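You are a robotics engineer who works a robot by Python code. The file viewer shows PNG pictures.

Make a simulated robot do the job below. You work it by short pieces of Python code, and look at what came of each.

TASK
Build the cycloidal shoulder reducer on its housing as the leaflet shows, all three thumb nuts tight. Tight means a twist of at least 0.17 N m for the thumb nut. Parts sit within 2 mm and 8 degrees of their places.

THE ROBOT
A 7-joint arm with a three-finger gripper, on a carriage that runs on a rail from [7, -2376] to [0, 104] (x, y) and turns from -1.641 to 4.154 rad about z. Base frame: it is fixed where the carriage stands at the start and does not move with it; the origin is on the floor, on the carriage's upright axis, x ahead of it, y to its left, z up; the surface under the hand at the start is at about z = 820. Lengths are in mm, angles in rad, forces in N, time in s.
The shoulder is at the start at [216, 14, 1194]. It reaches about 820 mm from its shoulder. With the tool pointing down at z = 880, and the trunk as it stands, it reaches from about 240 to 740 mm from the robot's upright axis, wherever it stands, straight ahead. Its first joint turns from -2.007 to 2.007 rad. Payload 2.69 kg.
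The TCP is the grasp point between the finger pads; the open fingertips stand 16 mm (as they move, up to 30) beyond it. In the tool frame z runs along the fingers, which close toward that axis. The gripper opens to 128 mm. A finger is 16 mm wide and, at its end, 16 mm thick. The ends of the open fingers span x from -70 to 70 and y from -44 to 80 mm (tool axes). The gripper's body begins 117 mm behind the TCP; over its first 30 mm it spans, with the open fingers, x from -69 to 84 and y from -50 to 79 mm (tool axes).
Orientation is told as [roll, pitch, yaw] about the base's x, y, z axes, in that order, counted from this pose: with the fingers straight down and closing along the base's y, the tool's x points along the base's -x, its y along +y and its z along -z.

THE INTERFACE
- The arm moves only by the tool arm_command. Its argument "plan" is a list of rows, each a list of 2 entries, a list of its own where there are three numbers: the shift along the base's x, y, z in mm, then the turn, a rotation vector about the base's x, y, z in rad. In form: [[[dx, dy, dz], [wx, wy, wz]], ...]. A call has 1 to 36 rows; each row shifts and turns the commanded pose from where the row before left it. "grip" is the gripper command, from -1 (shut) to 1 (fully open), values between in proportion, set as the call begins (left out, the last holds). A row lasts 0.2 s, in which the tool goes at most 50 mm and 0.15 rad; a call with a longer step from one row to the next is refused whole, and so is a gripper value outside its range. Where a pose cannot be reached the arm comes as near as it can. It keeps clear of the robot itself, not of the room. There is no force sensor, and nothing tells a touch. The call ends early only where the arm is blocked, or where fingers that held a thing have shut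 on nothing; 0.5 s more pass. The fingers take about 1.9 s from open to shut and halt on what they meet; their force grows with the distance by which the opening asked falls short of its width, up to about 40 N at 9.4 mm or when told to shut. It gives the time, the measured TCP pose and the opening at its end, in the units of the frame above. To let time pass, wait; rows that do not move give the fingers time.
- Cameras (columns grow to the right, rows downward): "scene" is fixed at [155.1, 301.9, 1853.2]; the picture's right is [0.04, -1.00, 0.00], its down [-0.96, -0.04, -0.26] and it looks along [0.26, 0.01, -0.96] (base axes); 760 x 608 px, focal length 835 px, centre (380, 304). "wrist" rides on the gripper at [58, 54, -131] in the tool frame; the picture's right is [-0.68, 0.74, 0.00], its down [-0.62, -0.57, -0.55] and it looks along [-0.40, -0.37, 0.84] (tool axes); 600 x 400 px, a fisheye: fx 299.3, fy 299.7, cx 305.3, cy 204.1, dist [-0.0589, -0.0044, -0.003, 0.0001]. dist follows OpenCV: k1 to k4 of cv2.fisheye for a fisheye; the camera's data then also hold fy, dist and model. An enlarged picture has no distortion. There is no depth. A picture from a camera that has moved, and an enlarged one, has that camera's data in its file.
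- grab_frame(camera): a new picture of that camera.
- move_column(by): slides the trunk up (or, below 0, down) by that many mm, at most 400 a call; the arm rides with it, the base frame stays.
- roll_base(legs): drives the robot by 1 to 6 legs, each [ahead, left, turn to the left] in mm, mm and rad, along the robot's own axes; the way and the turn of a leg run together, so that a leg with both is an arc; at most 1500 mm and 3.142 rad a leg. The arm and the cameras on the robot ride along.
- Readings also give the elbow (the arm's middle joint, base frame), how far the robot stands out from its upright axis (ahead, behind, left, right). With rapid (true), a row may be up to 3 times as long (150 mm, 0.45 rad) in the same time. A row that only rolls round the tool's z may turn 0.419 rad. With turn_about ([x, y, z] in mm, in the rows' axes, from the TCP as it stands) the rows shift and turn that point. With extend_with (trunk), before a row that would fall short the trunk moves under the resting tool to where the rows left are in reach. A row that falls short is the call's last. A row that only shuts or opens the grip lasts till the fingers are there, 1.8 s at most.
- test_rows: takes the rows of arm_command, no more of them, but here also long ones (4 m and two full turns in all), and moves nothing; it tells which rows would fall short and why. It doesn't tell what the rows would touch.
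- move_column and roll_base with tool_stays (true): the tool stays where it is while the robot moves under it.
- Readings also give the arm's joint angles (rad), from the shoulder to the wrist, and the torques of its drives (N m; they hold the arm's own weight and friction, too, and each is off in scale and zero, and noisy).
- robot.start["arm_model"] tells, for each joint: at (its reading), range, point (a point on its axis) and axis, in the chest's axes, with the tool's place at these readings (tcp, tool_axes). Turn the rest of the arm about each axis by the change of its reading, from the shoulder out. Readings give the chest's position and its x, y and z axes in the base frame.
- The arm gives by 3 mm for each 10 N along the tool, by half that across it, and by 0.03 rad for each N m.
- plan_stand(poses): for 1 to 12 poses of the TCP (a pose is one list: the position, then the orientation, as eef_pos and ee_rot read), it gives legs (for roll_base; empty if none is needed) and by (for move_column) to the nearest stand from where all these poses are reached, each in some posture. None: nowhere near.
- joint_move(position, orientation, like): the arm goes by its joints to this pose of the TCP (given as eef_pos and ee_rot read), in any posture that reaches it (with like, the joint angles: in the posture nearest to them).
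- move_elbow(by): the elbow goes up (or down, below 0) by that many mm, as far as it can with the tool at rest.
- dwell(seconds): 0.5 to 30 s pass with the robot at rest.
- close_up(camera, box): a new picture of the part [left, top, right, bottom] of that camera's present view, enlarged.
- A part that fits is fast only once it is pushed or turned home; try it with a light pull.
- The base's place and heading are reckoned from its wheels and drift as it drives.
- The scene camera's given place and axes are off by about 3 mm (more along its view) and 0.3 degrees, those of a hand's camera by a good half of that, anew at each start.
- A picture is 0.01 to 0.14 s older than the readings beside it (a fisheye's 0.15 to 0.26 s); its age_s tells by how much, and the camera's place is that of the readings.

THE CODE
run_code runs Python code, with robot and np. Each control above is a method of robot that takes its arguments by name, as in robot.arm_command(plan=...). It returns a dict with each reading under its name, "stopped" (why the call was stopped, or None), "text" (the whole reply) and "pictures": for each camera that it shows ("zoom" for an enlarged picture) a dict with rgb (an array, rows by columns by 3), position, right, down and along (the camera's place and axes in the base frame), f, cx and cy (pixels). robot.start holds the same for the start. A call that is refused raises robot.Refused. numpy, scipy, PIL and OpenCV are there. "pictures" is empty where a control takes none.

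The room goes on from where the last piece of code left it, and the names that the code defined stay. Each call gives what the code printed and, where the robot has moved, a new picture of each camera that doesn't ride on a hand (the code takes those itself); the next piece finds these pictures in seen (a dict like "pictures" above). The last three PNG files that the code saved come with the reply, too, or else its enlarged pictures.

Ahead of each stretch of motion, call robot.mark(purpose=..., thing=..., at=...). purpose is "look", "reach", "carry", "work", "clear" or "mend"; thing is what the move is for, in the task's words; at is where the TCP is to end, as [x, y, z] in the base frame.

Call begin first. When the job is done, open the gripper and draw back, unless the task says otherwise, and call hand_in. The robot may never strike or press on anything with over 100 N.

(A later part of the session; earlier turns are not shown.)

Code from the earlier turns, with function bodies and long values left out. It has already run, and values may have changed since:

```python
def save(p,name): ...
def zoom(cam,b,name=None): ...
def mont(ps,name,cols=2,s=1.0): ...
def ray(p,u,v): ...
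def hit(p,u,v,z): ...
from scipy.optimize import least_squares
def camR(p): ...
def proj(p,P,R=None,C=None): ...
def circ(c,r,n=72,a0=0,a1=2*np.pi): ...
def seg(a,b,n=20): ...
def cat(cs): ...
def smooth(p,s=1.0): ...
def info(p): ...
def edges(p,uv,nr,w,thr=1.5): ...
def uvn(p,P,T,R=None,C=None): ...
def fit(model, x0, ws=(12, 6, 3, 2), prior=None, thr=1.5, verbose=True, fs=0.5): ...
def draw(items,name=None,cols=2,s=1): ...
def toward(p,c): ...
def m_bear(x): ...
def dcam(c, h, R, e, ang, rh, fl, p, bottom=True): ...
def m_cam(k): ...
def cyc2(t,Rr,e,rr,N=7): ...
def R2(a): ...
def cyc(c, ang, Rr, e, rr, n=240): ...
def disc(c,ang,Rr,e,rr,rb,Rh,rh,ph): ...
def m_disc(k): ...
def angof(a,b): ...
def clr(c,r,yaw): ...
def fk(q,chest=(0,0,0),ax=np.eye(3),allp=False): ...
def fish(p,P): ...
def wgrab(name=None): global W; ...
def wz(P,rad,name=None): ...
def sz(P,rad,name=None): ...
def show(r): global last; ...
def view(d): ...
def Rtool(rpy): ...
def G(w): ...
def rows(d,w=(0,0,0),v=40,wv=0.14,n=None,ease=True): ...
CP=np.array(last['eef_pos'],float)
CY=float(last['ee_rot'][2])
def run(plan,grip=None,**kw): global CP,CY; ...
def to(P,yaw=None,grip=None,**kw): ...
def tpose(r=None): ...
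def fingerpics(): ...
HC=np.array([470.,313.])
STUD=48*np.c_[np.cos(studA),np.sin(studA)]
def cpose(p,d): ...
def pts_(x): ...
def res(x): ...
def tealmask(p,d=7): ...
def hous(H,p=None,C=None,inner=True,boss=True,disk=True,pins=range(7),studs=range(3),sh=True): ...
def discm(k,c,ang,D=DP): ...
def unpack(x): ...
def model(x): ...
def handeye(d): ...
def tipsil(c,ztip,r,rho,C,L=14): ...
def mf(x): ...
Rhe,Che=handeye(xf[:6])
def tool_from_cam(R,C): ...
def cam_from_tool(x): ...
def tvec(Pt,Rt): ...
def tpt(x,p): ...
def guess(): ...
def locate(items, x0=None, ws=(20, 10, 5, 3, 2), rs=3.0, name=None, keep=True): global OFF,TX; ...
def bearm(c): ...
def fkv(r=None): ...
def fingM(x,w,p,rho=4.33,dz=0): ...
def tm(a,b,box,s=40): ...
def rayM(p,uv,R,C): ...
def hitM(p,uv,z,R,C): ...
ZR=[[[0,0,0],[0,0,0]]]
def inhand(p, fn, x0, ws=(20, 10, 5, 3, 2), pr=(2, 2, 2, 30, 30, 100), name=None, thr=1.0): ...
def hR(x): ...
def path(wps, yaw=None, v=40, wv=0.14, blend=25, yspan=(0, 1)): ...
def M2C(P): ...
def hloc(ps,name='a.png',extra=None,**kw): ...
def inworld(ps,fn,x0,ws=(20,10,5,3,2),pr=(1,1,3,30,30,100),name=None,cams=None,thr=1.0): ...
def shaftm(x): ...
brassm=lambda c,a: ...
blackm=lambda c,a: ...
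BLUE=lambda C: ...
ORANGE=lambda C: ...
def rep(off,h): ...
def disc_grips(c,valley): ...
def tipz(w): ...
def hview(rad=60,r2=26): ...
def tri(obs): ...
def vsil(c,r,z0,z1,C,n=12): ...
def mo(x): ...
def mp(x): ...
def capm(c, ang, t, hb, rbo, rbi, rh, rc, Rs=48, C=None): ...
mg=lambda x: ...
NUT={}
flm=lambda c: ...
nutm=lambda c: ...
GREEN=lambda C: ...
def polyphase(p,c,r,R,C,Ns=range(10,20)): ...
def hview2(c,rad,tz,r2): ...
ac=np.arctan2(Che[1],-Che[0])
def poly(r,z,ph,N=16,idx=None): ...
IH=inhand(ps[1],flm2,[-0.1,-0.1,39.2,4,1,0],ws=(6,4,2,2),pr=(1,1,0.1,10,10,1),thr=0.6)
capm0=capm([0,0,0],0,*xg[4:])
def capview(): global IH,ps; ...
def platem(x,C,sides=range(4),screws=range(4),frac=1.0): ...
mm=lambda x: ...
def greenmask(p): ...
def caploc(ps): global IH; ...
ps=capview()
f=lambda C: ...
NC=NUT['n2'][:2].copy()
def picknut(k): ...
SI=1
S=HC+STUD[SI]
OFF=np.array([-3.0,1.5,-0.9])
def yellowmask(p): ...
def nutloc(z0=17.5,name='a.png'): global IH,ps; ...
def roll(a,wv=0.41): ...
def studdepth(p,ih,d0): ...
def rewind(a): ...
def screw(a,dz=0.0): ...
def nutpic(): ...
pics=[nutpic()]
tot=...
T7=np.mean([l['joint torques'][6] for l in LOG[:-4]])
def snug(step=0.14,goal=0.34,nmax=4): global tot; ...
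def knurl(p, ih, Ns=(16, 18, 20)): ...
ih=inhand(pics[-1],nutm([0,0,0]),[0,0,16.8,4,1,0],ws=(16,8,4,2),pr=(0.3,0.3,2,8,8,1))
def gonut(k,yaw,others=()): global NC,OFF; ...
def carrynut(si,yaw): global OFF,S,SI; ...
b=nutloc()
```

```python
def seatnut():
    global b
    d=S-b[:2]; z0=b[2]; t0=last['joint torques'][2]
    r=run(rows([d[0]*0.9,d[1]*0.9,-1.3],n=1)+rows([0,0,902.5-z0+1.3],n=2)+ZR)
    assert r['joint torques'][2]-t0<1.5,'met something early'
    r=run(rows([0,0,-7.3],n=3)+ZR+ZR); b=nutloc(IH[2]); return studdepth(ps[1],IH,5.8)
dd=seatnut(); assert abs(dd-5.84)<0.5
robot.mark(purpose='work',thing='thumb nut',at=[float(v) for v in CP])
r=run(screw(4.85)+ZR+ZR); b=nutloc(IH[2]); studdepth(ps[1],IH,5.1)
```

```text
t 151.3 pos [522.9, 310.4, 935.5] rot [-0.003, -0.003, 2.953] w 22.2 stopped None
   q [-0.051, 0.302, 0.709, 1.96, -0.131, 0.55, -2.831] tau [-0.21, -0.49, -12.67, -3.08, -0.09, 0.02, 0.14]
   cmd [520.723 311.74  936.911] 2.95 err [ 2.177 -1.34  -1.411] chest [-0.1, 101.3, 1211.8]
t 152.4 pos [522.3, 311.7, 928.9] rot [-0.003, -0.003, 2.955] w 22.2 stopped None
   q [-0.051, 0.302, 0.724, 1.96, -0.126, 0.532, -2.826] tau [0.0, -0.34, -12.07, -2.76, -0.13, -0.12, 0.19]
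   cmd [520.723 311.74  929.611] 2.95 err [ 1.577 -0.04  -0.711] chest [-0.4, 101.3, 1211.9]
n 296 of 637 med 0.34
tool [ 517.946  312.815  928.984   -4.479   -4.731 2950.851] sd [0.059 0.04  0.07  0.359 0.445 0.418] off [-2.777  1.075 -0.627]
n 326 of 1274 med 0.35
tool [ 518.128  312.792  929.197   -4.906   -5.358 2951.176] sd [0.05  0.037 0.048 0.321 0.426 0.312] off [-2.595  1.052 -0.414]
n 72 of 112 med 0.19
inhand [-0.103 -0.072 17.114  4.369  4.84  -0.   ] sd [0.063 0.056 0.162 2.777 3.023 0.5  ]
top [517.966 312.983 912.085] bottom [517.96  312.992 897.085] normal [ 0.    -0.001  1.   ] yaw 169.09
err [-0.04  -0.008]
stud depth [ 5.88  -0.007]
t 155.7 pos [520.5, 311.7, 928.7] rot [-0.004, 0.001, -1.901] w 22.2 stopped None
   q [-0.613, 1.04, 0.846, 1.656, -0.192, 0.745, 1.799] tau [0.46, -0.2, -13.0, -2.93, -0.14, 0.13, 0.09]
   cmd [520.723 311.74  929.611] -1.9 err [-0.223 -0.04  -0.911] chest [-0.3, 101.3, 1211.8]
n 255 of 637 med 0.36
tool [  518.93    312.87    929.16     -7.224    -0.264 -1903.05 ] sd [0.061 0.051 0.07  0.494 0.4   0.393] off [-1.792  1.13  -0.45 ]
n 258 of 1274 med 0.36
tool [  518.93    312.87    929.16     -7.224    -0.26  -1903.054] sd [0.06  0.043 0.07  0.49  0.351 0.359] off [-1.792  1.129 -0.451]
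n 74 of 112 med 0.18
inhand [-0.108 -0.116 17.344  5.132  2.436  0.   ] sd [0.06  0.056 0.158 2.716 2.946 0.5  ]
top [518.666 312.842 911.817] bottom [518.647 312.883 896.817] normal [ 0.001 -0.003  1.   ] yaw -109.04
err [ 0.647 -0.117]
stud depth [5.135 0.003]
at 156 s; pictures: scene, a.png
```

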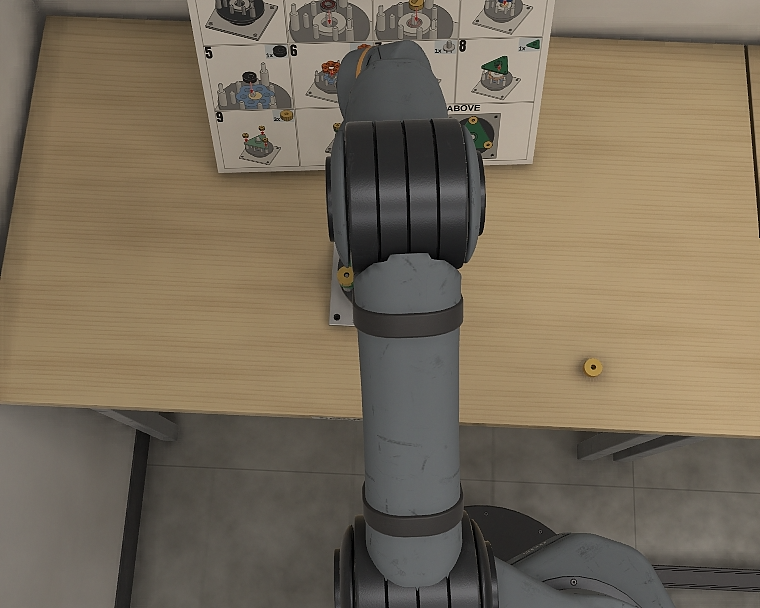

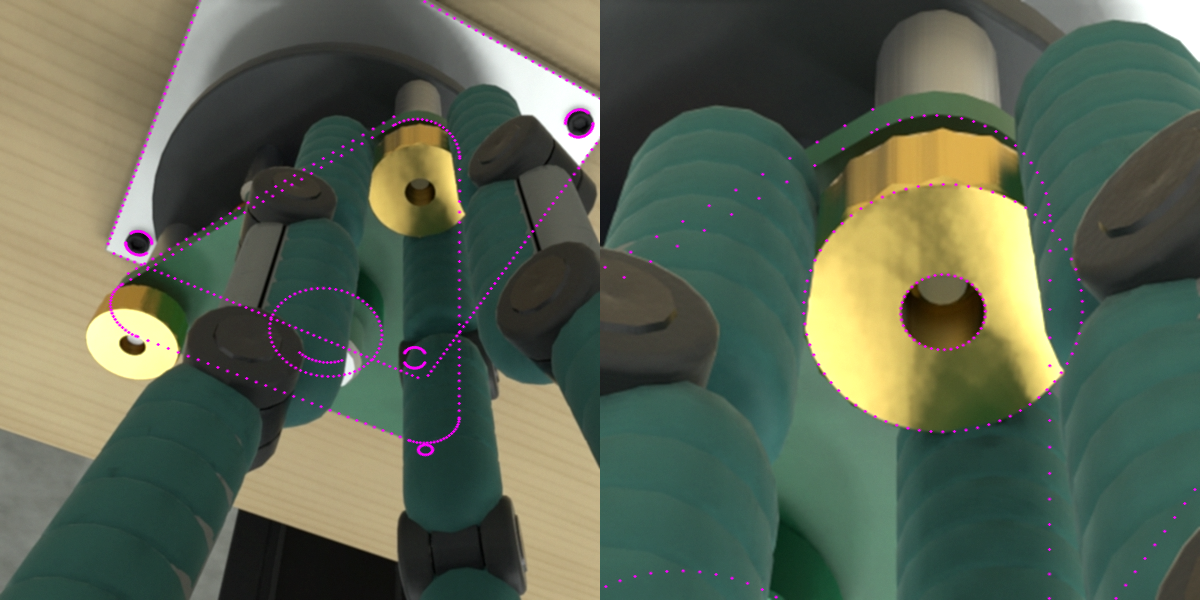

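```python
def depthnow(d0):
    p=nutpic(); ih=inhand(p,nutm([0,0,0]),[0,0,17.2,4,1,0],ws=(16,8,4,2),pr=(0.3,0.3,2,8,8,1)); return studdepth(p,ih,d0),p,ih
def rundown(d):
    global tot,pics
    for i in range(2):
        rewind(4.85); r=run(screw(4.85,-0.8)+ZR); assert not r['stopped']
        d1,_,_=depthnow(d-0.77); assert abs(d-d1-0.77)<0.25; d=d1
    run(ZR,G(28)); run(roll(4.85)); r=run(ZR,-1); assert 20<r['grip_width']<25
    pics=[nutpic()]
    r=run(screw(4.5,-0.7)+ZR+ZR); tot=3*4.85+4.5; d,p,ih=depthnow(2.85); pics.append(p); print('>> net tau7',r['joint torques'][6]-T7)
    if r['joint torques'][6]-T7<0.4: snug(nmax=5,goal=0.36)
    print([knurl(p,ih,(18,))[0][2] for p in pics]); depthnow(2.8)
    mont([pics[0],pics[-2],pics[-1]],'b.png',3)
rundown(5.135)
```

```text
t 156.3 pos [521.6, 311.9, 927.2] rot [-0.004, -0.001, -1.903] w 28.0 stopped None
   q [-0.613, 1.04, 0.85, 1.656, -0.192, 0.744, 1.803] tau [0.12, -0.89, -14.68, -3.69, -0.1, -0.04, 0.05]
   cmd [520.723 311.74  929.611] -1.9 err [ 0.877  0.16  -2.411] chest [-0.1, 101.3, 1211.7]
t 159.3 pos [520.5, 311.5, 928.6] rot [0.004, 0.005, 2.959] w 28.0 stopped None
   q [-0.033, 0.267, 0.719, 1.974, -0.143, 0.515, -2.793] tau [0.69, -0.95, -12.46, -3.27, -0.01, 0.05, 0.1]
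   cmd [520.723 311.74  929.611] 2.95 err [-0.223 -0.24  -1.011] chest [-0.6, 102.5, 1210.5]
t 160.2 pos [520.8, 311.4, 928.5] rot [-0.003, 0.004, 2.954] w 22.4 stopped None
   q [-0.031, 0.267, 0.719, 1.976, -0.129, 0.511, -2.801] tau [0.23, -0.58, -12.43, -3.11, -0.15, 0.12, 0.14]
   cmd [520.723 311.74  929.611] 2.95 err [ 0.077 -0.34  -1.111] chest [-0.5, 102.6, 1210.5]
t 163.4 pos [521.6, 311.2, 928.2] rot [-0.004, 0.003, -1.895] w 22.4 stopped None
   q [-0.637, 1.072, 0.857, 1.641, -0.187, 0.75, 1.778] tau [-0.21, -0.34, -14.56, -4.02, -0.2, -0.07, 0.18]
   cmd [520.723 311.74  928.811] -1.9 err [ 0.877 -0.54  -0.611] chest [0.2, 100.9, 1211.5]
n 77 of 112 med 0.18
inhand [ 0.033 -0.017 16.908  3.035  1.127 -0.   ] sd [0.057 0.053 0.15  2.665 2.855 0.5  ]
stud depth [ 4.319 -0.018]
t 163.9 pos [521.7, 311.3, 928.2] rot [-0.003, 0.003, -1.895] w 28.5 stopped None
   q [-0.637, 1.072, 0.855, 1.642, -0.187, 0.749, 1.778] tau [0.25, -0.7, -14.51, -3.98, -0.06, 0.03, 0.05]
   cmd [520.723 311.74  928.811] -1.9 err [ 0.977 -0.44  -0.611] chest [0.3, 100.9, 1211.5]
t 167.0 pos [521.6, 310.9, 928.2] rot [-0.004, -0.002, 2.959] w 28.5 stopped None
   q [-0.031, 0.271, 0.726, 1.967, -0.124, 0.52, -2.819] tau [0.32, -0.65, -12.19, -3.53, 0.02, 0.18, 0.13]
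   cmd [520.723 311.74  928.811] 2.95 err [ 0.877 -0.84  -0.611] chest [0.1, 100.8, 1211.2]
t 167.7 pos [521.7, 311.3, 928.1] rot [-0.004, -0.002, 2.958] w 23.0 stopped None
   q [-0.031, 0.272, 0.726, 1.967, -0.124, 0.52, -2.817] tau [0.29, -0.41, -12.38, -3.42, -0.09, 0.17, 0.06]
   cmd [520.723 311.74  928.811] 2.95 err [ 0.977 -0.44  -0.711] chest [0.3, 101.0, 1211.2]
t 170.9 pos [520.7, 311.9, 927.0] rot [-0.003, -0.002, -1.899] w 23.0 stopped None
   q [-0.637, 1.066, 0.857, 1.637, -0.197, 0.756, 1.794] tau [-0.14, -0.45, -14.53, -4.3, 0.0, 0.05, 0.08]
   cmd [520.723 311.74  928.011] -1.9 err [-0.023  0.16  -1.011] chest [-0.6, 101.4, 1210.8]
n 78 of 112 med 0.21
inhand [-0.045 -0.071 16.711  4.293  3.737  0.   ] sd [0.053 0.05  0.138 2.497 2.81  0.5  ]
stud depth [ 3.567 -0.003]
t 171.4 pos [520.8, 311.9, 927.1] rot [-0.002, -0.002, -1.899] w 28.1 stopped None
   q [-0.637, 1.066, 0.857, 1.637, -0.199, 0.756, 1.796] tau [0.48, -0.75, -14.49, -3.95, -0.05, 0.07, 0.06]
   cmd [520.723 311.74  928.011] -1.9 err [ 0.077  0.16  -0.911] chest [-0.5, 101.3, 1210.8]
t 174.4 pos [520.2, 311.9, 927.3] rot [0.004, 0.003, 2.961] w 28.1 stopped None
   q [-0.033, 0.267, 0.724, 1.974, -0.141, 0.511, -2.794] tau [0.36, -0.97, -12.81, -3.17, -0.01, 0.0, 0.1]
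   cmd [520.723 311.74  928.011] 2.95 err [-0.523  0.16  -0.711] chest [-0.4, 101.1, 1211.4]
t 175.1 pos [520.5, 311.7, 927.2] rot [-0.006, 0.002, 2.955] w 22.2 stopped None
   q [-0.028, 0.267, 0.724, 1.976, -0.12, 0.506, -2.81] tau [0.36, -0.66, -12.27, -3.35, 0.03, 0.2, 0.07]
   cmd [520.723 311.74  928.011] 2.95 err [-0.223 -0.04  -0.811] chest [-0.4, 101.1, 1211.4]
t 178.2 pos [520.8, 311.8, 926.5] rot [-0.002, 0.002, -1.539] w 22.2 stopped None
   q [-0.611, 1.038, 0.852, 1.658, -0.188, 0.738, 1.44] tau [0.38, -0.81, -14.03, -4.05, -0.07, 0.24, 0.28]
   cmd [520.723 311.74  927.311] -1.55 err [ 0.077  0.06  -0.811] chest [-0.4, 101.2, 1211.5]
n 81 of 112 med 0.21
inhand [ 0.022 -0.167 16.921  3.665  1.771 -0.   ] sd [0.055 0.051 0.142 2.599 2.784 0.5  ]
stud depth [2.838 0.   ]
>> net tau7 0.17058823529411768
t 179.1 pos [520.8, 311.8, 926.5] rot [-0.003, 0.003, -1.676] w 22.2 stopped None
   q [-0.621, 1.052, 0.855, 1.649, -0.19, 0.744, 1.573] tau [-0.08, -0.14, -14.32, -3.97, -0.01, -0.04, 0.43]
   cmd [520.723 311.74  927.311] -1.69 err [ 0.077  0.06  -0.811] chest [-0.4, 101.1, 1211.5]
>> 19.19 net tau7 0.32 lag 0.014
t 179.8 pos [520.8, 311.8, 926.5] rot [-0.003, 0.0, -1.811] w 22.2 stopped None
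   q [-0.634, 1.066, 0.859, 1.641, -0.192, 0.749, 1.703] tau [0.44, -0.28, -14.58, -4.44, 0.19, 0.29, 0.59]
   cmd [520.723 311.74  927.311] -1.83 err [ 0.077  0.06  -0.811] chest [-0.4, 101.1, 1211.5]
>> 19.33 net tau7 0.48 lag 0.019
[0.055, 0.042, 0.043, 0.046]
n 76 of 112 med 0.22
inhand [ 0.032 -0.136 16.861  4.135  2.588  0.   ] sd [0.056 0.052 0.146 2.648 2.86  0.5  ]
stud depth [ 2.83  -0.005]
at 180 s; pictures: scene, b.png
```

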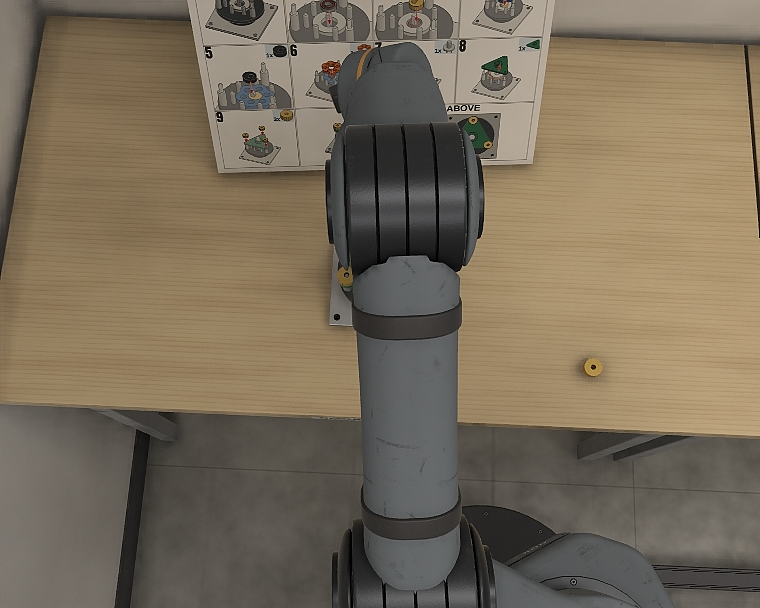

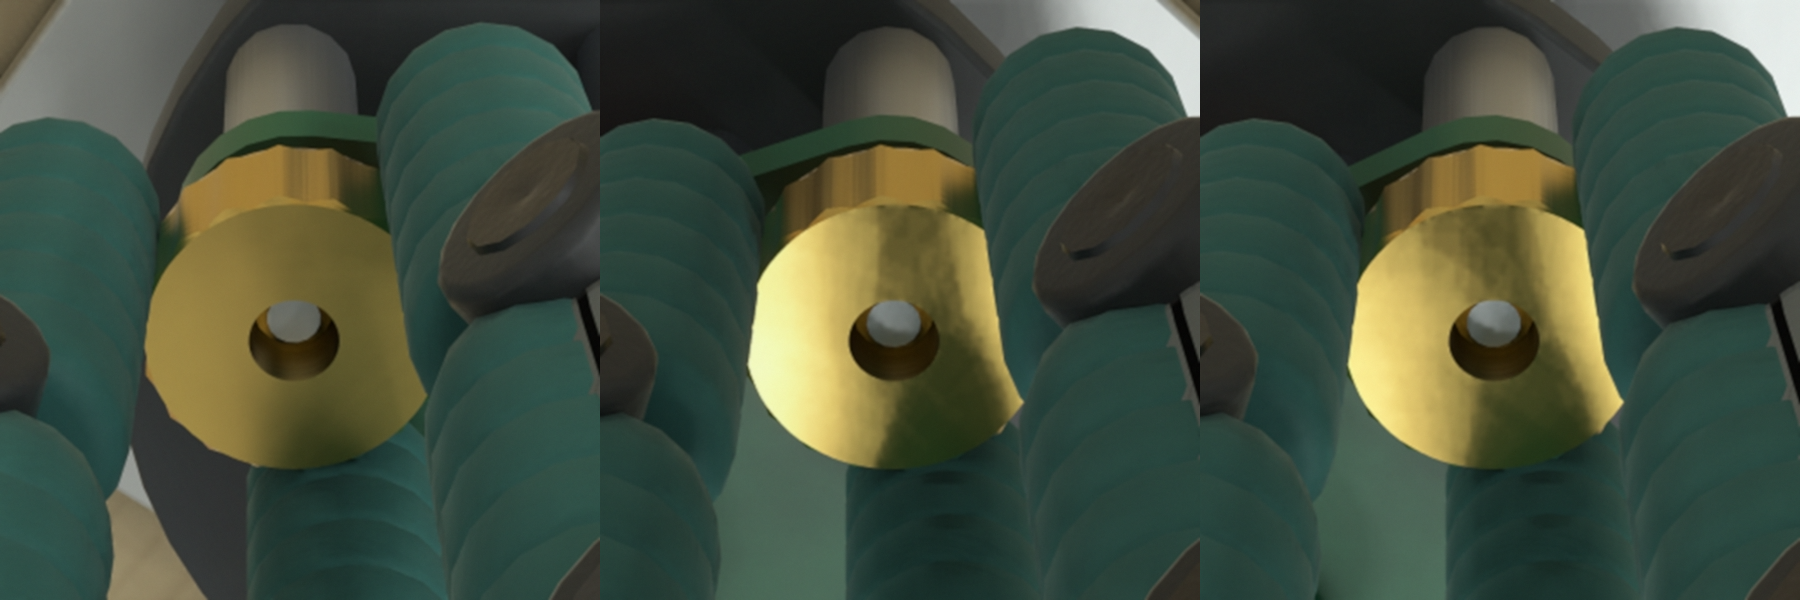

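```python
FREE=[2]
gonut('n3',0.5)
sh8=sz([474,312,890],65,'b.png')
```

```text
t 180.4 pos [520.9, 311.8, 926.5] rot [-0.003, 0.002, -1.822] w 29.0 stopped None
   q [-0.634, 1.066, 0.859, 1.641, -0.19, 0.749, 1.714] tau [-0.28, -0.58, -14.18, -4.35, -0.1, 0.07, 0.12]
   cmd [520.723 311.74  927.311] -1.83 err [ 0.177  0.06  -0.811] chest [-0.4, 101.2, 1211.5]
t 181.4 pos [520.0, 312.3, 956.5] rot [-0.003, 0.002, -1.822] w 29.0 stopped None
   q [-0.623, 1.052, 0.782, 1.649, -0.215, 0.829, 1.695] tau [0.5, -0.99, -13.96, -4.57, -0.17, 0.1, 0.08]
   cmd [520.723 311.74  957.311] -1.83 err [-0.723  0.56  -0.811] chest [-0.6, 101.0, 1211.5]
every row is in reach
t 185.4 pos [367.9, 44.9, 870.9] rot [0.003, -0.001, 0.51] w 32.1 stopped None
   q [-0.258, 1.546, 0.827, 2.25, -0.016, 0.077, -1.3] tau [-0.37, -0.35, -11.45, -1.14, -0.14, 0.03, 0.16]
   cmd [367.573  44.851 871.2  ] 0.5 err [ 0.327  0.049 -0.3  ] chest [-0.5, 101.1, 1212.8]
n 112 of 112 med 0.12
tool [364.423  46.062 870.401   1.009  -1.097 508.   ] sd [0.041 0.028 0.089 0.729 0.729 0.75 ] off [-3.15   1.211 -0.799]
[364.436  46.1   843.401] [363.973  45.751]
at 185 s; pictures: scene, a.png, b.png
```

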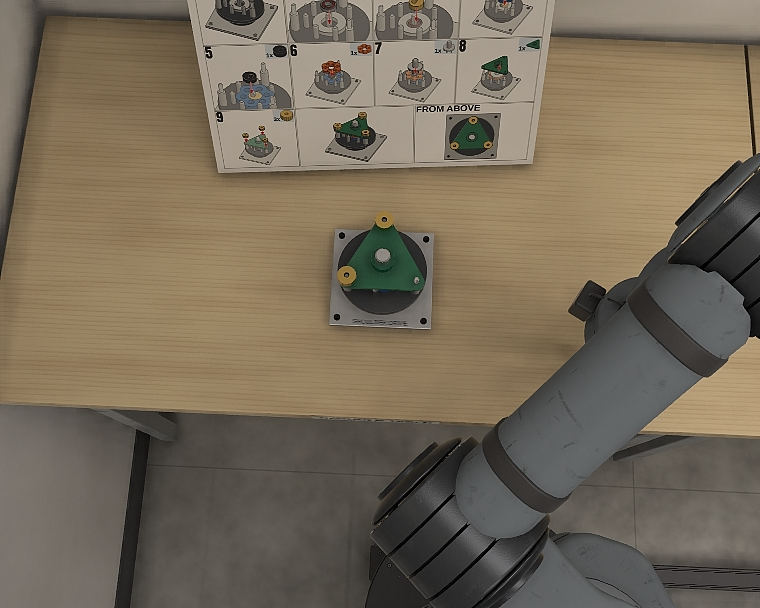

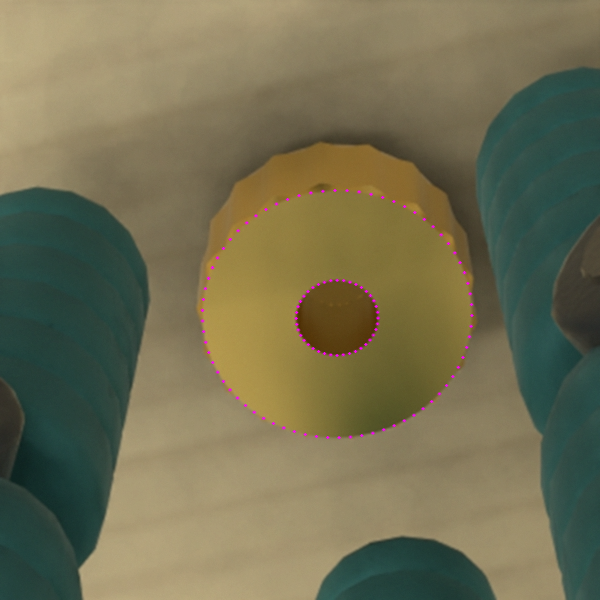

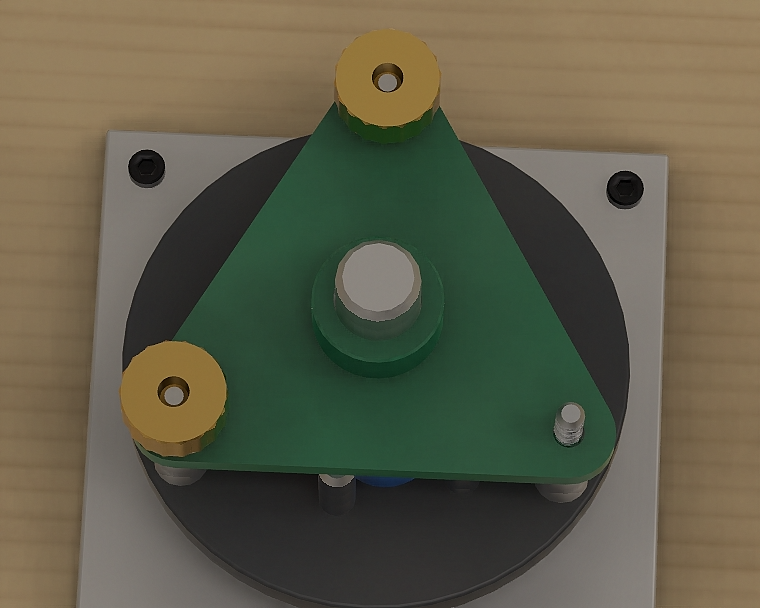

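```python
picknut('n3'); carrynut(2,2.8); b=nutloc()
```

```text
t 186.4 pos [368.9, 44.0, 853.8] rot [0.003, -0.001, 0.508] w 32.1 stopped None
   q [-0.264, 1.555, 0.894, 2.229, -0.002, 0.026, -1.29] tau [-0.25, -0.69, -11.26, -1.34, 0.03, 0.04, 0.1]
   cmd [367.111  44.502 853.299] 0.5 err [ 1.789 -0.502  0.501] chest [-0.4, 101.1, 1212.8]
t 187.2 pos [368.9, 44.1, 853.6] rot [0.003, -0.001, 0.508] w 22.9 stopped None
   q [-0.265, 1.555, 0.894, 2.227, 0.0, 0.026, -1.29] tau [0.11, -0.69, -11.52, -1.33, -0.08, 0.08, 0.1]
   cmd [367.111  44.502 853.299] 0.5 err [ 1.789 -0.402  0.301] chest [-0.4, 101.1, 1212.8]
every row is in reach
t 191.8 pos [450.0, 270.7, 942.1] rot [0.0, 0.001, 2.804] w 22.9 stopped None
   q [-0.461, 0.958, 0.6, 2.161, -0.11, 0.44, -2.892] tau [-0.11, -0.88, -10.87, -3.22, -0.12, 0.14, 0.1]
   cmd [448.7   269.731 943.   ] 2.8 err [ 1.3    0.969 -0.9  ] chest [0.6, 100.7, 1209.4]
n 287 of 613 med 0.37
tool [ 446.896  271.439  942.04    -5.255   -4.109 2801.828] sd [0.053 0.055 0.07  0.511 0.394 0.394] off [-1.804  1.708 -0.96 ]
n 335 of 1226 med 0.39
tool [ 446.755  271.147  942.034   -7.827   -3.903 2802.111] sd [0.041 0.033 0.065 0.399 0.336 0.348] off [-1.945  1.416 -0.966]
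n 75 of 112 med 0.11
inhand [ 0.012 -0.053 17.442  1.503  3.627 -0.   ] sd [0.057 0.052 0.147 2.625 2.847 0.5  ]
top [446.765 271.344 924.593] bottom [446.793 271.435 909.594] normal [-0.002 -0.006  1.   ] yaw 160.55
err [0.793 0.005]
at 192 s; pictures: scene, a.png
```

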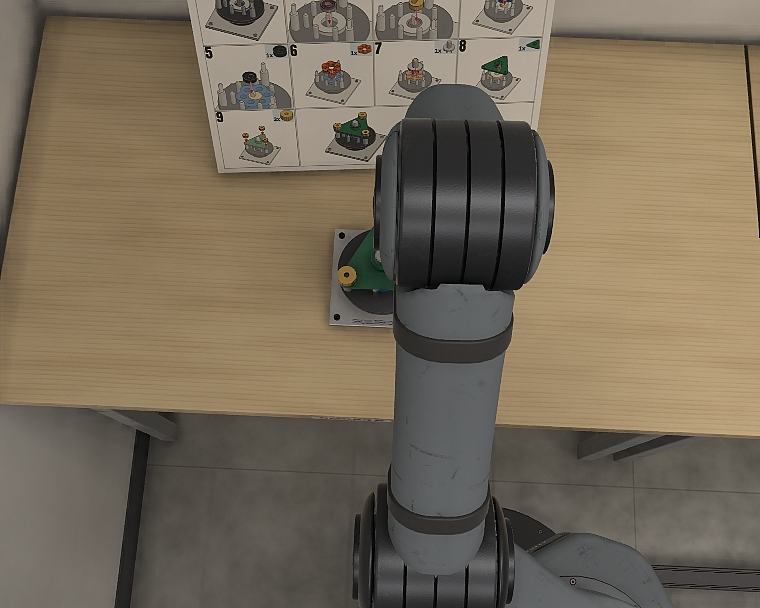

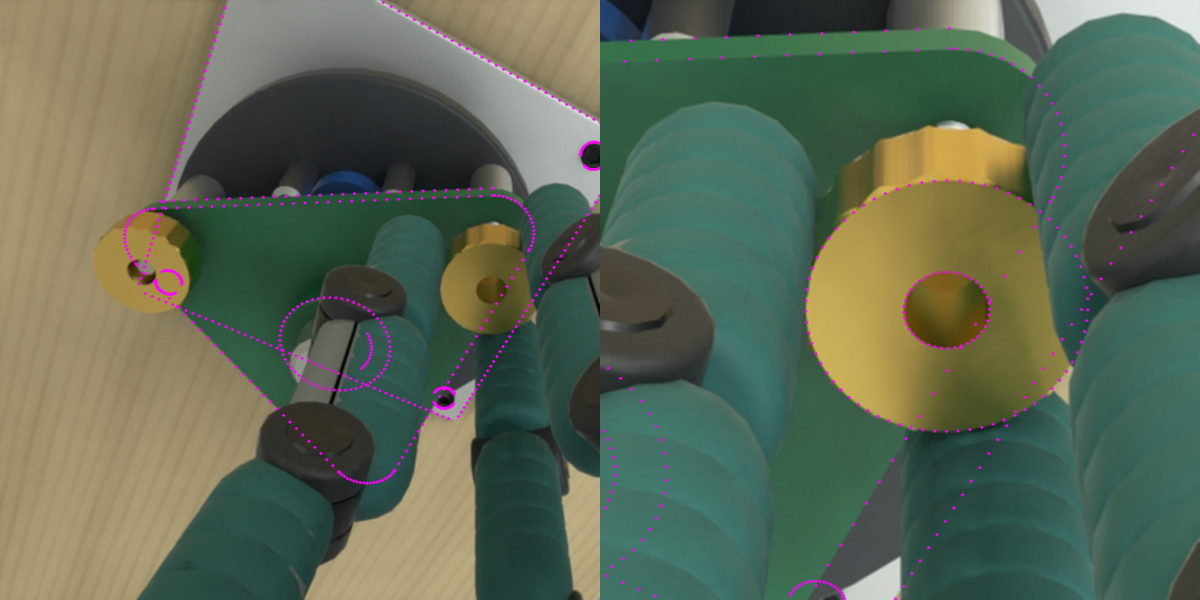

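```python
b[1]+=0.1
dd=seatnut(); assert abs(dd-5.84)<0.5
robot.mark(purpose='work',thing='thumb nut',at=[float(v) for v in CP])
r=run(screw(4.85)+ZR+ZR); d3,_,_=depthnow(5.1)
print(robot.test_rows(plan=roll(4.85))['text'])
```

```text
t 192.6 pos [449.9, 270.1, 934.7] rot [0.0, 0.001, 2.804] w 22.9 stopped None
   q [-0.466, 0.962, 0.623, 2.164, -0.105, 0.41, -2.883] tau [-0.61, -0.24, -11.68, -2.68, -0.12, 0.08, 0.13]
   cmd [447.986 269.637 935.906] 2.8 err [ 1.914  0.463 -1.206] chest [0.7, 100.8, 1209.4]
t 193.7 pos [448.6, 269.4, 931.5] rot [0.0, 0.002, 2.804] w 22.9 stopped None
   q [-0.464, 0.962, 0.641, 2.161, -0.099, 0.393, -2.88] tau [1.29, 0.07, -9.71, -1.96, -0.25, 0.08, 0.05]
   cmd [447.986 269.637 928.606] 2.8 err [ 0.614 -0.237  2.894] chest [0.1, 101.0, 1209.5]
n 278 of 613 med 0.28
tool [ 446.153  271.22   929.759   -3.248   -1.284 2802.31 ] sd [0.051 0.048 0.062 0.493 0.372 0.381] off [-1.833  1.584  1.153]
n 318 of 1226 med 0.3
tool [ 446.19   271.205  929.755   -3.209   -1.556 2802.581] sd [0.042 0.032 0.059 0.384 0.333 0.347] off [-1.796  1.568  1.149]
n 74 of 112 med 0.14
inhand [ 0.    -0.067 17.605  3.246  2.229 -0.   ] sd [0.058 0.052 0.149 2.6   2.87  0.5  ]
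top [446.205 271.33  912.15 ] bottom [446.214 271.326 897.15 ] normal [-0.001  0.     1.   ] yaw 160.58
err [ 0.214 -0.105]
stud depth [5.812 0.013]
t 197.0 pos [448.2, 269.9, 929.7] rot [-0.001, 0.002, -2.046] w 22.9 stopped None
   q [-0.935, 1.504, 0.794, 1.801, -0.157, 0.635, 1.831] tau [0.76, -0.61, -12.57, -3.23, -0.22, 0.12, 0.13]
   cmd [447.986 269.637 928.606] -2.05 err [0.214 0.263 1.094] chest [-0.7, 101.3, 1212.5]
n 75 of 112 med 0.17
inhand [-0.056 -0.119 17.506  5.542  0.121 -0.   ] sd [0.057 0.052 0.147 2.523 2.829 0.5  ]
stud depth [5.087 0.012]
every row is in reach
at 197 s; pictures: scene, a.png
```

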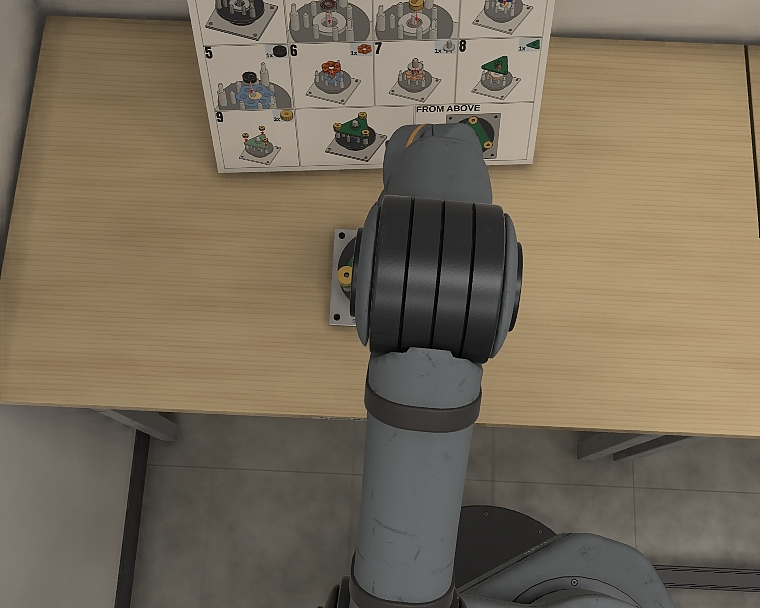

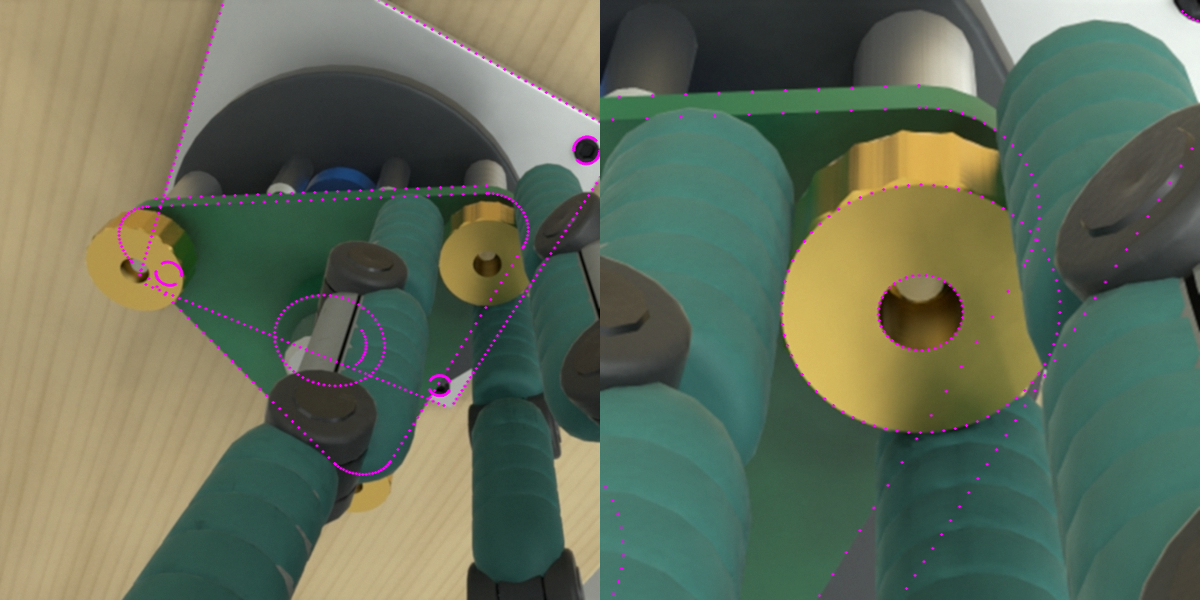

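```python
rundown(d3)
```

```text
t 197.8 pos [448.4, 270.0, 928.2] rot [-0.001, 0.002, -2.044] w 28.1 stopped None
   q [-0.935, 1.504, 0.796, 1.803, -0.157, 0.632, 1.827] tau [0.08, -0.4, -13.32, -3.42, -0.04, -0.02, 0.04]
   cmd [447.986 269.637 928.606] -2.05 err [ 0.414  0.363 -0.406] chest [-0.3, 101.1, 1212.5]
t 200.8 pos [449.1, 268.0, 929.3] rot [0.001, 0.001, 2.811] w 28.1 stopped None
   q [-0.508, 1.016, 0.661, 2.138, -0.105, 0.394, -2.896] tau [0.39, -0.8, -11.16, -3.02, 0.04, 0.1, 0.14]
   cmd [447.986 269.637 928.606] 2.8 err [ 1.114 -1.637  0.694] chest [-0.3, 101.2, 1210.7]
t 201.6 pos [449.6, 268.5, 929.2] rot [-0.001, 0.004, 2.806] w 22.8 stopped None
   q [-0.51, 1.018, 0.661, 2.138, -0.101, 0.391, -2.89] tau [0.58, 0.56, -11.14, -1.54, -0.34, 0.45, 0.12]
   cmd [447.986 269.637 928.606] 2.8 err [ 1.614 -1.137  0.594] chest [-0.0, 101.5, 1210.7]
t 204.8 pos [448.7, 269.4, 926.2] rot [-0.004, 0.003, -2.044] w 22.8 stopped None
   q [-0.909, 1.48, 0.784, 1.824, -0.15, 0.623, 1.827] tau [2.06, 1.29, -12.6, -2.85, -0.41, -0.02, 0.16]
   cmd [447.986 269.637 927.806] -2.05 err [ 0.714 -0.237 -1.606] chest [-0.4, 101.4, 1210.9]
n 73 of 112 med 0.17
inhand [-0.069 -0.01  16.691  5.182 -1.794 -0.   ] sd [0.057 0.053 0.15  2.611 2.868 0.5  ]
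stud depth [ 4.337 -0.002]
t 205.5 pos [448.3, 267.7, 927.8] rot [-0.002, -0.002, -2.045] w 27.6 stopped None
   q [-0.911, 1.478, 0.785, 1.824, -0.162, 0.62, 1.84] tau [0.23, -0.5, -13.69, -3.31, 0.01, 0.02, 0.1]
   cmd [447.986 269.637 927.806] -2.05 err [ 0.314 -1.937 -0.006] chest [-0.3, 101.2, 1210.9]
t 208.5 pos [449.7, 268.4, 927.4] rot [-0.003, -0.004, 2.81] w 27.6 stopped None
   q [-0.492, 1.002, 0.66, 2.145, -0.087, 0.389, -2.906] tau [0.48, -0.79, -11.82, -2.39, -0.08, 0.04, 0.07]
   cmd [447.986 269.637 927.806] 2.8 err [ 1.714 -1.237 -0.406] chest [-0.4, 101.9, 1210.5]
t 209.2 pos [449.4, 269.7, 926.7] rot [-0.003, -0.004, 2.81] w 22.0 stopped None
   q [-0.492, 1.0, 0.66, 2.145, -0.086, 0.389, -2.909] tau [0.79, -0.24, -11.24, -2.58, -0.13, 0.11, 0.07]
   cmd [447.986 269.637 927.806] 2.8 err [ 1.414  0.063 -1.106] chest [-0.3, 102.1, 1210.5]
t 212.4 pos [449.6, 270.4, 927.3] rot [0.001, 0.001, -2.043] w 22.0 stopped None
   q [-0.888, 1.456, 0.775, 1.847, -0.15, 0.602, 1.836] tau [0.57, 0.87, -13.16, -3.23, -0.37, 0.15, 0.12]
   cmd [447.986 269.637 927.006] -2.05 err [1.614 0.763 0.294] chest [-0.3, 102.2, 1210.7]
n 72 of 112 med 0.16
inhand [-0.03  -0.129 15.999  2.894 -0.297  0.   ] sd [0.059 0.054 0.152 2.604 2.787 0.5  ]
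stud depth [3.543 0.01 ]
t 213.1 pos [449.3, 269.9, 927.1] rot [0.001, 0.001, -2.045] w 27.9 stopped None
   q [-0.888, 1.456, 0.773, 1.848, -0.15, 0.6, 1.84] tau [-0.47, -0.82, -13.6, -3.35, -0.12, -0.04, 0.13]
   cmd [447.986 269.637 927.006] -2.05 err [1.314 0.263 0.094] chest [-0.3, 101.9, 1210.7]
t 216.1 pos [449.3, 270.3, 927.1] rot [-0.007, 0.001, 2.815] w 27.9 stopped None
   q [-0.506, 1.018, 0.667, 2.14, -0.084, 0.386, -2.916] tau [0.27, -0.62, -11.2, -2.5, -0.01, 0.01, 0.08]
   cmd [447.986 269.637 927.006] 2.8 err [1.314 0.663 0.094] chest [0.0, 102.4, 1210.6]
t 217.1 pos [449.5, 270.4, 927.0] rot [-0.006, 0.0, 2.804] w 22.2 stopped None
   q [-0.506, 1.019, 0.668, 2.138, -0.082, 0.386, -2.908] tau [-0.17, -0.53, -11.49, -2.3, -0.03, 0.11, 0.09]
   cmd [447.986 269.637 927.006] 2.8 err [ 1.514  0.763 -0.006] chest [0.1, 102.6, 1210.6]
t 220.2 pos [449.1, 270.8, 925.3] rot [-0.006, 0.003, -1.69] w 22.2 stopped None
   q [-0.869, 1.436, 0.775, 1.855, -0.148, 0.599, 1.485] tau [0.61, -0.75, -13.66, -3.65, 0.05, 0.17, 0.16]
   cmd [447.986 269.637 926.306] -1.7 err [ 1.114  1.163 -1.006] chest [-0.1, 102.6, 1210.7]
n 75 of 112 med 0.14
inhand [-0.036 -0.093 15.645  7.411  0.952  0.   ] sd [0.057 0.053 0.147 2.644 2.698 0.5  ]
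stud depth [2.842 0.003]
>> net tau7 0.050588235294117656
t 220.9 pos [449.1, 270.7, 925.3] rot [-0.004, 0.001, -1.826] w 22.0 stopped None
   q [-0.876, 1.443, 0.777, 1.85, -0.147, 0.6, 1.62] tau [0.0, -0.27, -13.34, -3.69, 0.07, 0.11, 0.19]
   cmd [447.986 269.637 926.306] -1.84 err [ 1.114  1.063 -1.006] chest [0.0, 102.6, 1210.6]
>> 19.19 net tau7 0.08 lag 0.014
t 222.2 pos [449.0, 270.7, 925.3] rot [-0.003, 0.001, -1.968] w 22.0 stopped None
   q [-0.883, 1.452, 0.777, 1.848, -0.148, 0.602, 1.761] tau [-0.35, -0.28, -15.89, -4.27, 0.22, 0.1, 0.17]
   cmd [447.986 269.637 926.306] -1.98 err [ 1.014  1.063 -1.006] chest [0.4, 102.6, 1210.5]
>> 19.33 net tau7 0.06 lag 0.012
t 223.1 pos [449.0, 270.8, 925.4] rot [-0.005, 0.001, -2.104] w 22.0 stopped None
   q [-0.89, 1.457, 0.78, 1.843, -0.15, 0.606, 1.895] tau [0.28, -0.81, -15.55, -4.74, 0.37, 0.17, 0.26]
   cmd [447.986 269.637 926.306] -2.12 err [ 1.014  1.163 -0.906] chest [0.4, 102.7, 1210.6]
>> 19.47 net tau7 0.15 lag 0.016
t 223.9 pos [449.1, 270.8, 925.4] rot [-0.006, -0.002, -2.24] w 22.0 stopped None
   q [-0.93, 1.499, 0.794, 1.803, -0.159, 0.637, 2.025] tau [0.33, -0.2, -16.47, -5.05, 0.27, -0.2, 0.62]
   cmd [447.986 269.637 926.306] -2.26 err [ 1.114  1.163 -0.906] chest [0.2, 102.8, 1210.1]
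>> 19.61 net tau7 0.51 lag 0.02
[0.103, 0.114, 0.174, -0.085, -0.062, -0.023]
n 69 of 112 med 0.14
inhand [-0.097 -0.16  15.917  6.234  2.327  0.   ] sd [0.061 0.056 0.158 2.708 2.924 0.5  ]
stud depth [ 2.813 -0.004]
at 224 s; pictures: scene, b.png
```

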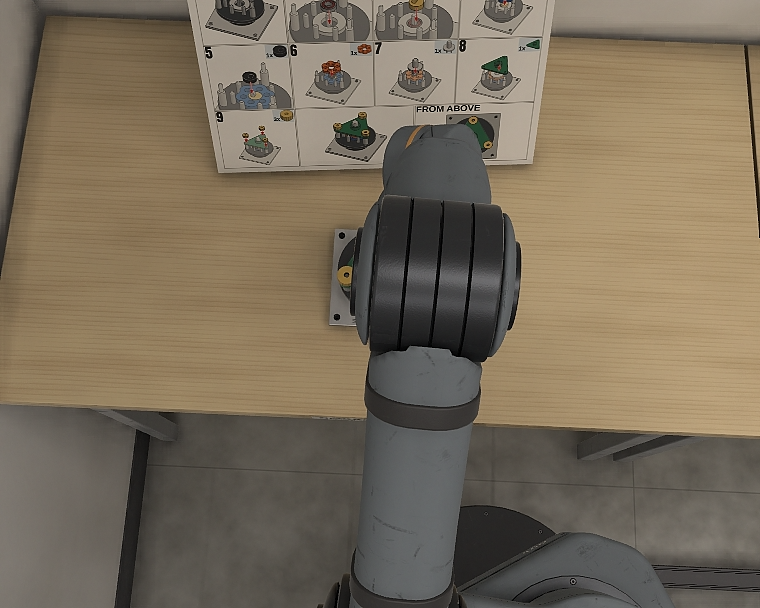

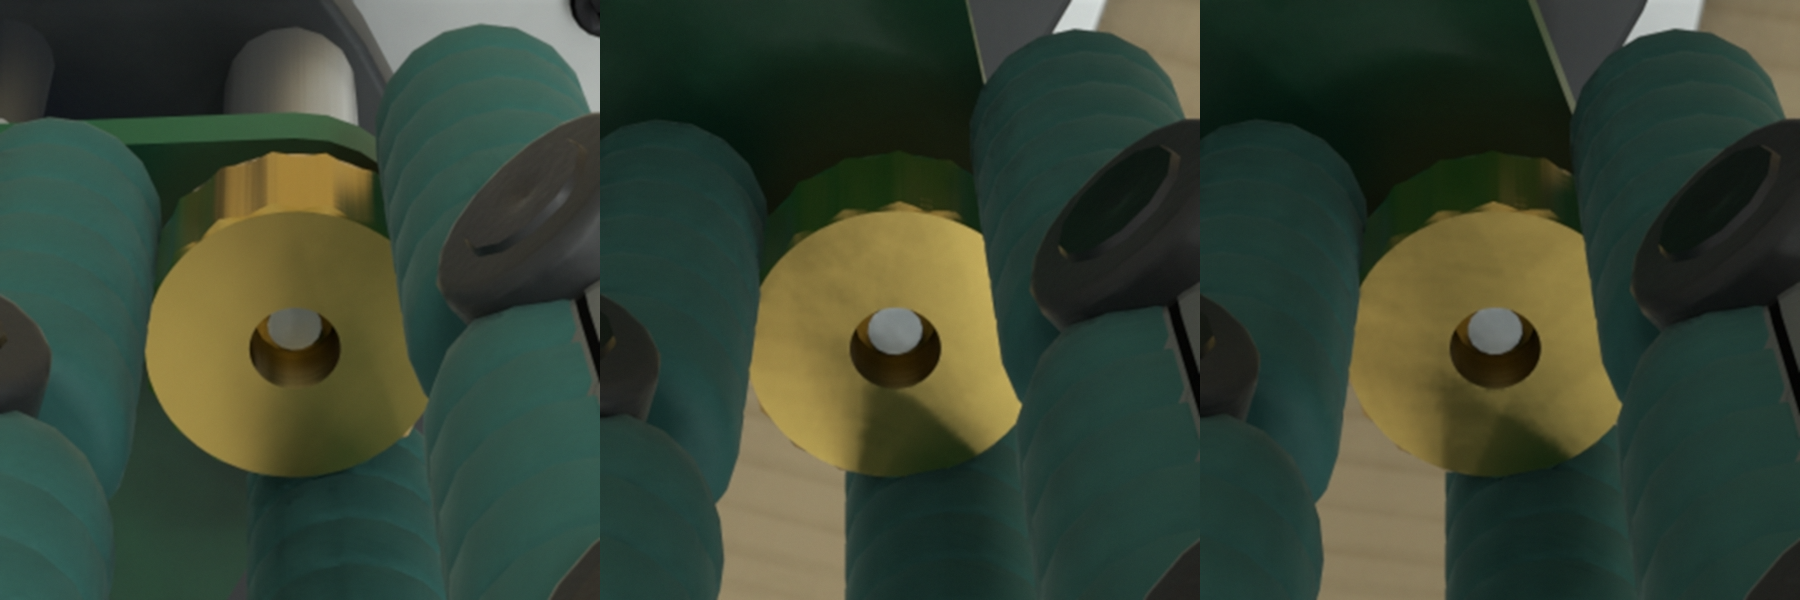

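```python
ts=[]
for i in range(2):
    show(robot.dwell(seconds=0.5)); ts.append(last['joint torques'][6]-T7)
print(ts,'lag',last['ee_rot'][2]-CY); d,p,ih=depthnow(2.8); print(knurl(p,ih,(18,))); save(p,'b.png')
```

```text
t 224.4 pos [449.1, 270.8, 925.4] rot [-0.007, -0.002, -2.246] w 22.0 stopped None
   q [-0.93, 1.499, 0.794, 1.803, -0.159, 0.639, 2.028] tau [0.01, -0.43, -16.48, -5.03, 0.07, -0.15, 0.52]
t 224.9 pos [449.1, 270.8, 925.4] rot [-0.007, -0.002, -2.246] w 22.0 stopped None
   q [-0.93, 1.499, 0.794, 1.803, -0.161, 0.639, 2.03] tau [0.99, -0.91, -16.24, -5.27, 0.04, 0.19, 0.4]
[np.float64(0.4105882352941177), np.float64(0.2905882352941177)] lag 0.014000000000000679
n 69 of 112 med 0.14
inhand [-0.1   -0.163 15.945  6.448  2.008  0.   ] sd [0.061 0.056 0.158 2.691 2.911 0.5  ]
stud depth [2.817 0.001]
[(18, 0.109, -0.022)]
at 225 s; pictures: scene, b.png
```

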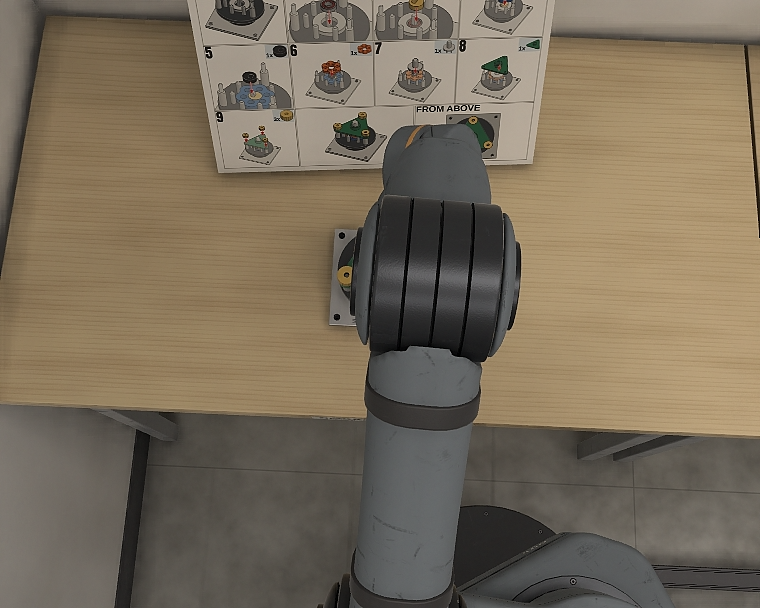

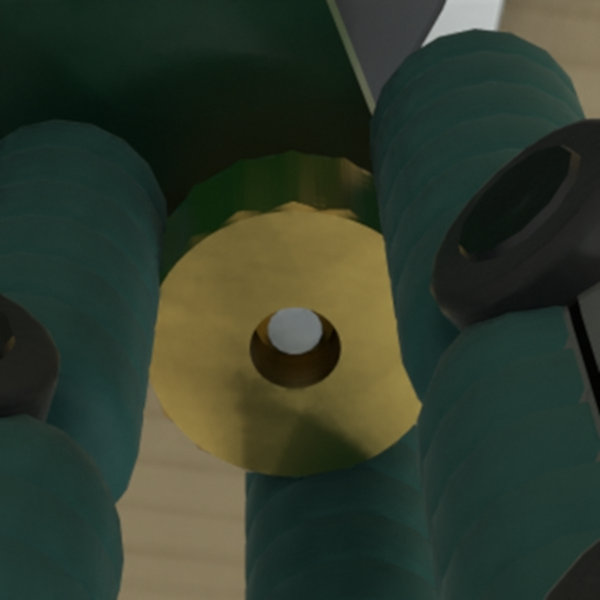

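```python
robot.mark(purpose='clear',thing='thumb nut',at=[480,110,1040])
run(ZR,G(29)); run(rows([0,0,8],n=1)+rows([0,0,26],n=2))
pl=path([CP+[3,-25,45],[480,110,1040]],blend=35)+ZR
t=robot.test_rows(plan=pl)['text']; print(t); assert 'every row' in t
run(pl,1.0)
sh9=sz([474,312,890],65,'b.png')
for i in range(3):
    s_=HC+STUD[i]; inworld(sz([*(s_+[4,-1]),905],18),nutm([0,0,0]),[*s_,909,0,0,0],ws=(8,4,2),pr=(0.02,0.02,3,1,1,1))
keep=np.min(np.linalg.norm(capm0[0][:,None,:2]-STUD[None],axis=2),1)>20
inworld(sh9,(capm0[0][keep],capm0[1][keep]),[470,313,894,0,0,2094],ws=(4,2),pr=(1,1,0.05,1,1,50))
inworld(sh9,circ([0,0,0],7.44,60),[470,313,919,0,0,0],ws=(4,2),pr=(1,1,0.05,1,1,1))
wgrab('w.png'); wz([473,311,885],70,'c.png');
```

```text
t 226.3 pos [447.6, 270.3, 926.5] rot [-0.001, 0.001, -2.251] w 29.2 stopped None
   q [-0.934, 1.503, 0.792, 1.806, -0.161, 0.632, 2.039] tau [-0.38, -0.26, -13.78, -3.49, -0.01, -0.02, 0.11]
   cmd [447.986 269.637 926.306] -2.26 err [-0.386  0.663  0.194] chest [0.0, 102.6, 1210.1]
t 227.3 pos [447.8, 267.1, 960.0] rot [-0.001, 0.001, -2.251] w 29.2 stopped None
   q [-0.915, 1.485, 0.696, 1.819, -0.187, 0.73, 2.011] tau [0.68, -1.29, -13.23, -4.18, -0.12, 0.1, 0.08]
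   cmd [447.986 269.637 960.306] -2.26 err [-0.186 -2.537 -0.306] chest [-0.2, 102.5, 1210.1]
every row is in reach
t 229.2 pos [480.9, 109.9, 1039.8] rot [-0.003, 0.004, -2.249] w 128.2 stopped None
   q [-0.529, 1.477, 0.553, 1.688, -0.278, 1.056, 1.531] tau [-0.39, -0.47, -13.13, -4.88, -0.11, -0.05, 0.15]
   cmd [ 480.  110. 1040.] -2.26 err [ 0.9 -0.1 -0.2] chest [-0.1, 102.7, 1210.1]
n 112 of 112 med 0.17
inworld [518.    313.001 909.46    0.004  -0.085  -0.   ] sd [0.01  0.005 0.03  0.495 0.487 0.5  ]
n 112 of 112 med 0.14
inworld [445.999 354.569 909.447   0.074  -0.104   0.   ] sd [0.01  0.005 0.037 0.497 0.492 0.5  ]
n 112 of 112 med 0.22
inworld [445.998 271.423 909.477  -0.075  -0.149  -0.   ] sd [0.01  0.005 0.038 0.497 0.493 0.5  ]
n 149 of 168 med 0.23
inworld [ 469.597  312.901  894.002   -0.032   -0.288 2096.332] sd [0.018 0.016 0.025 0.48  0.489 1.381]
n 60 of 60 med 0.17
inworld [469.897 312.92  919.     -0.006   0.015  -0.   ] sd [0.024 0.021 0.025 0.5   0.499 0.5  ]
at 229 s; pictures: scene, b.png, w.png, c.png
```

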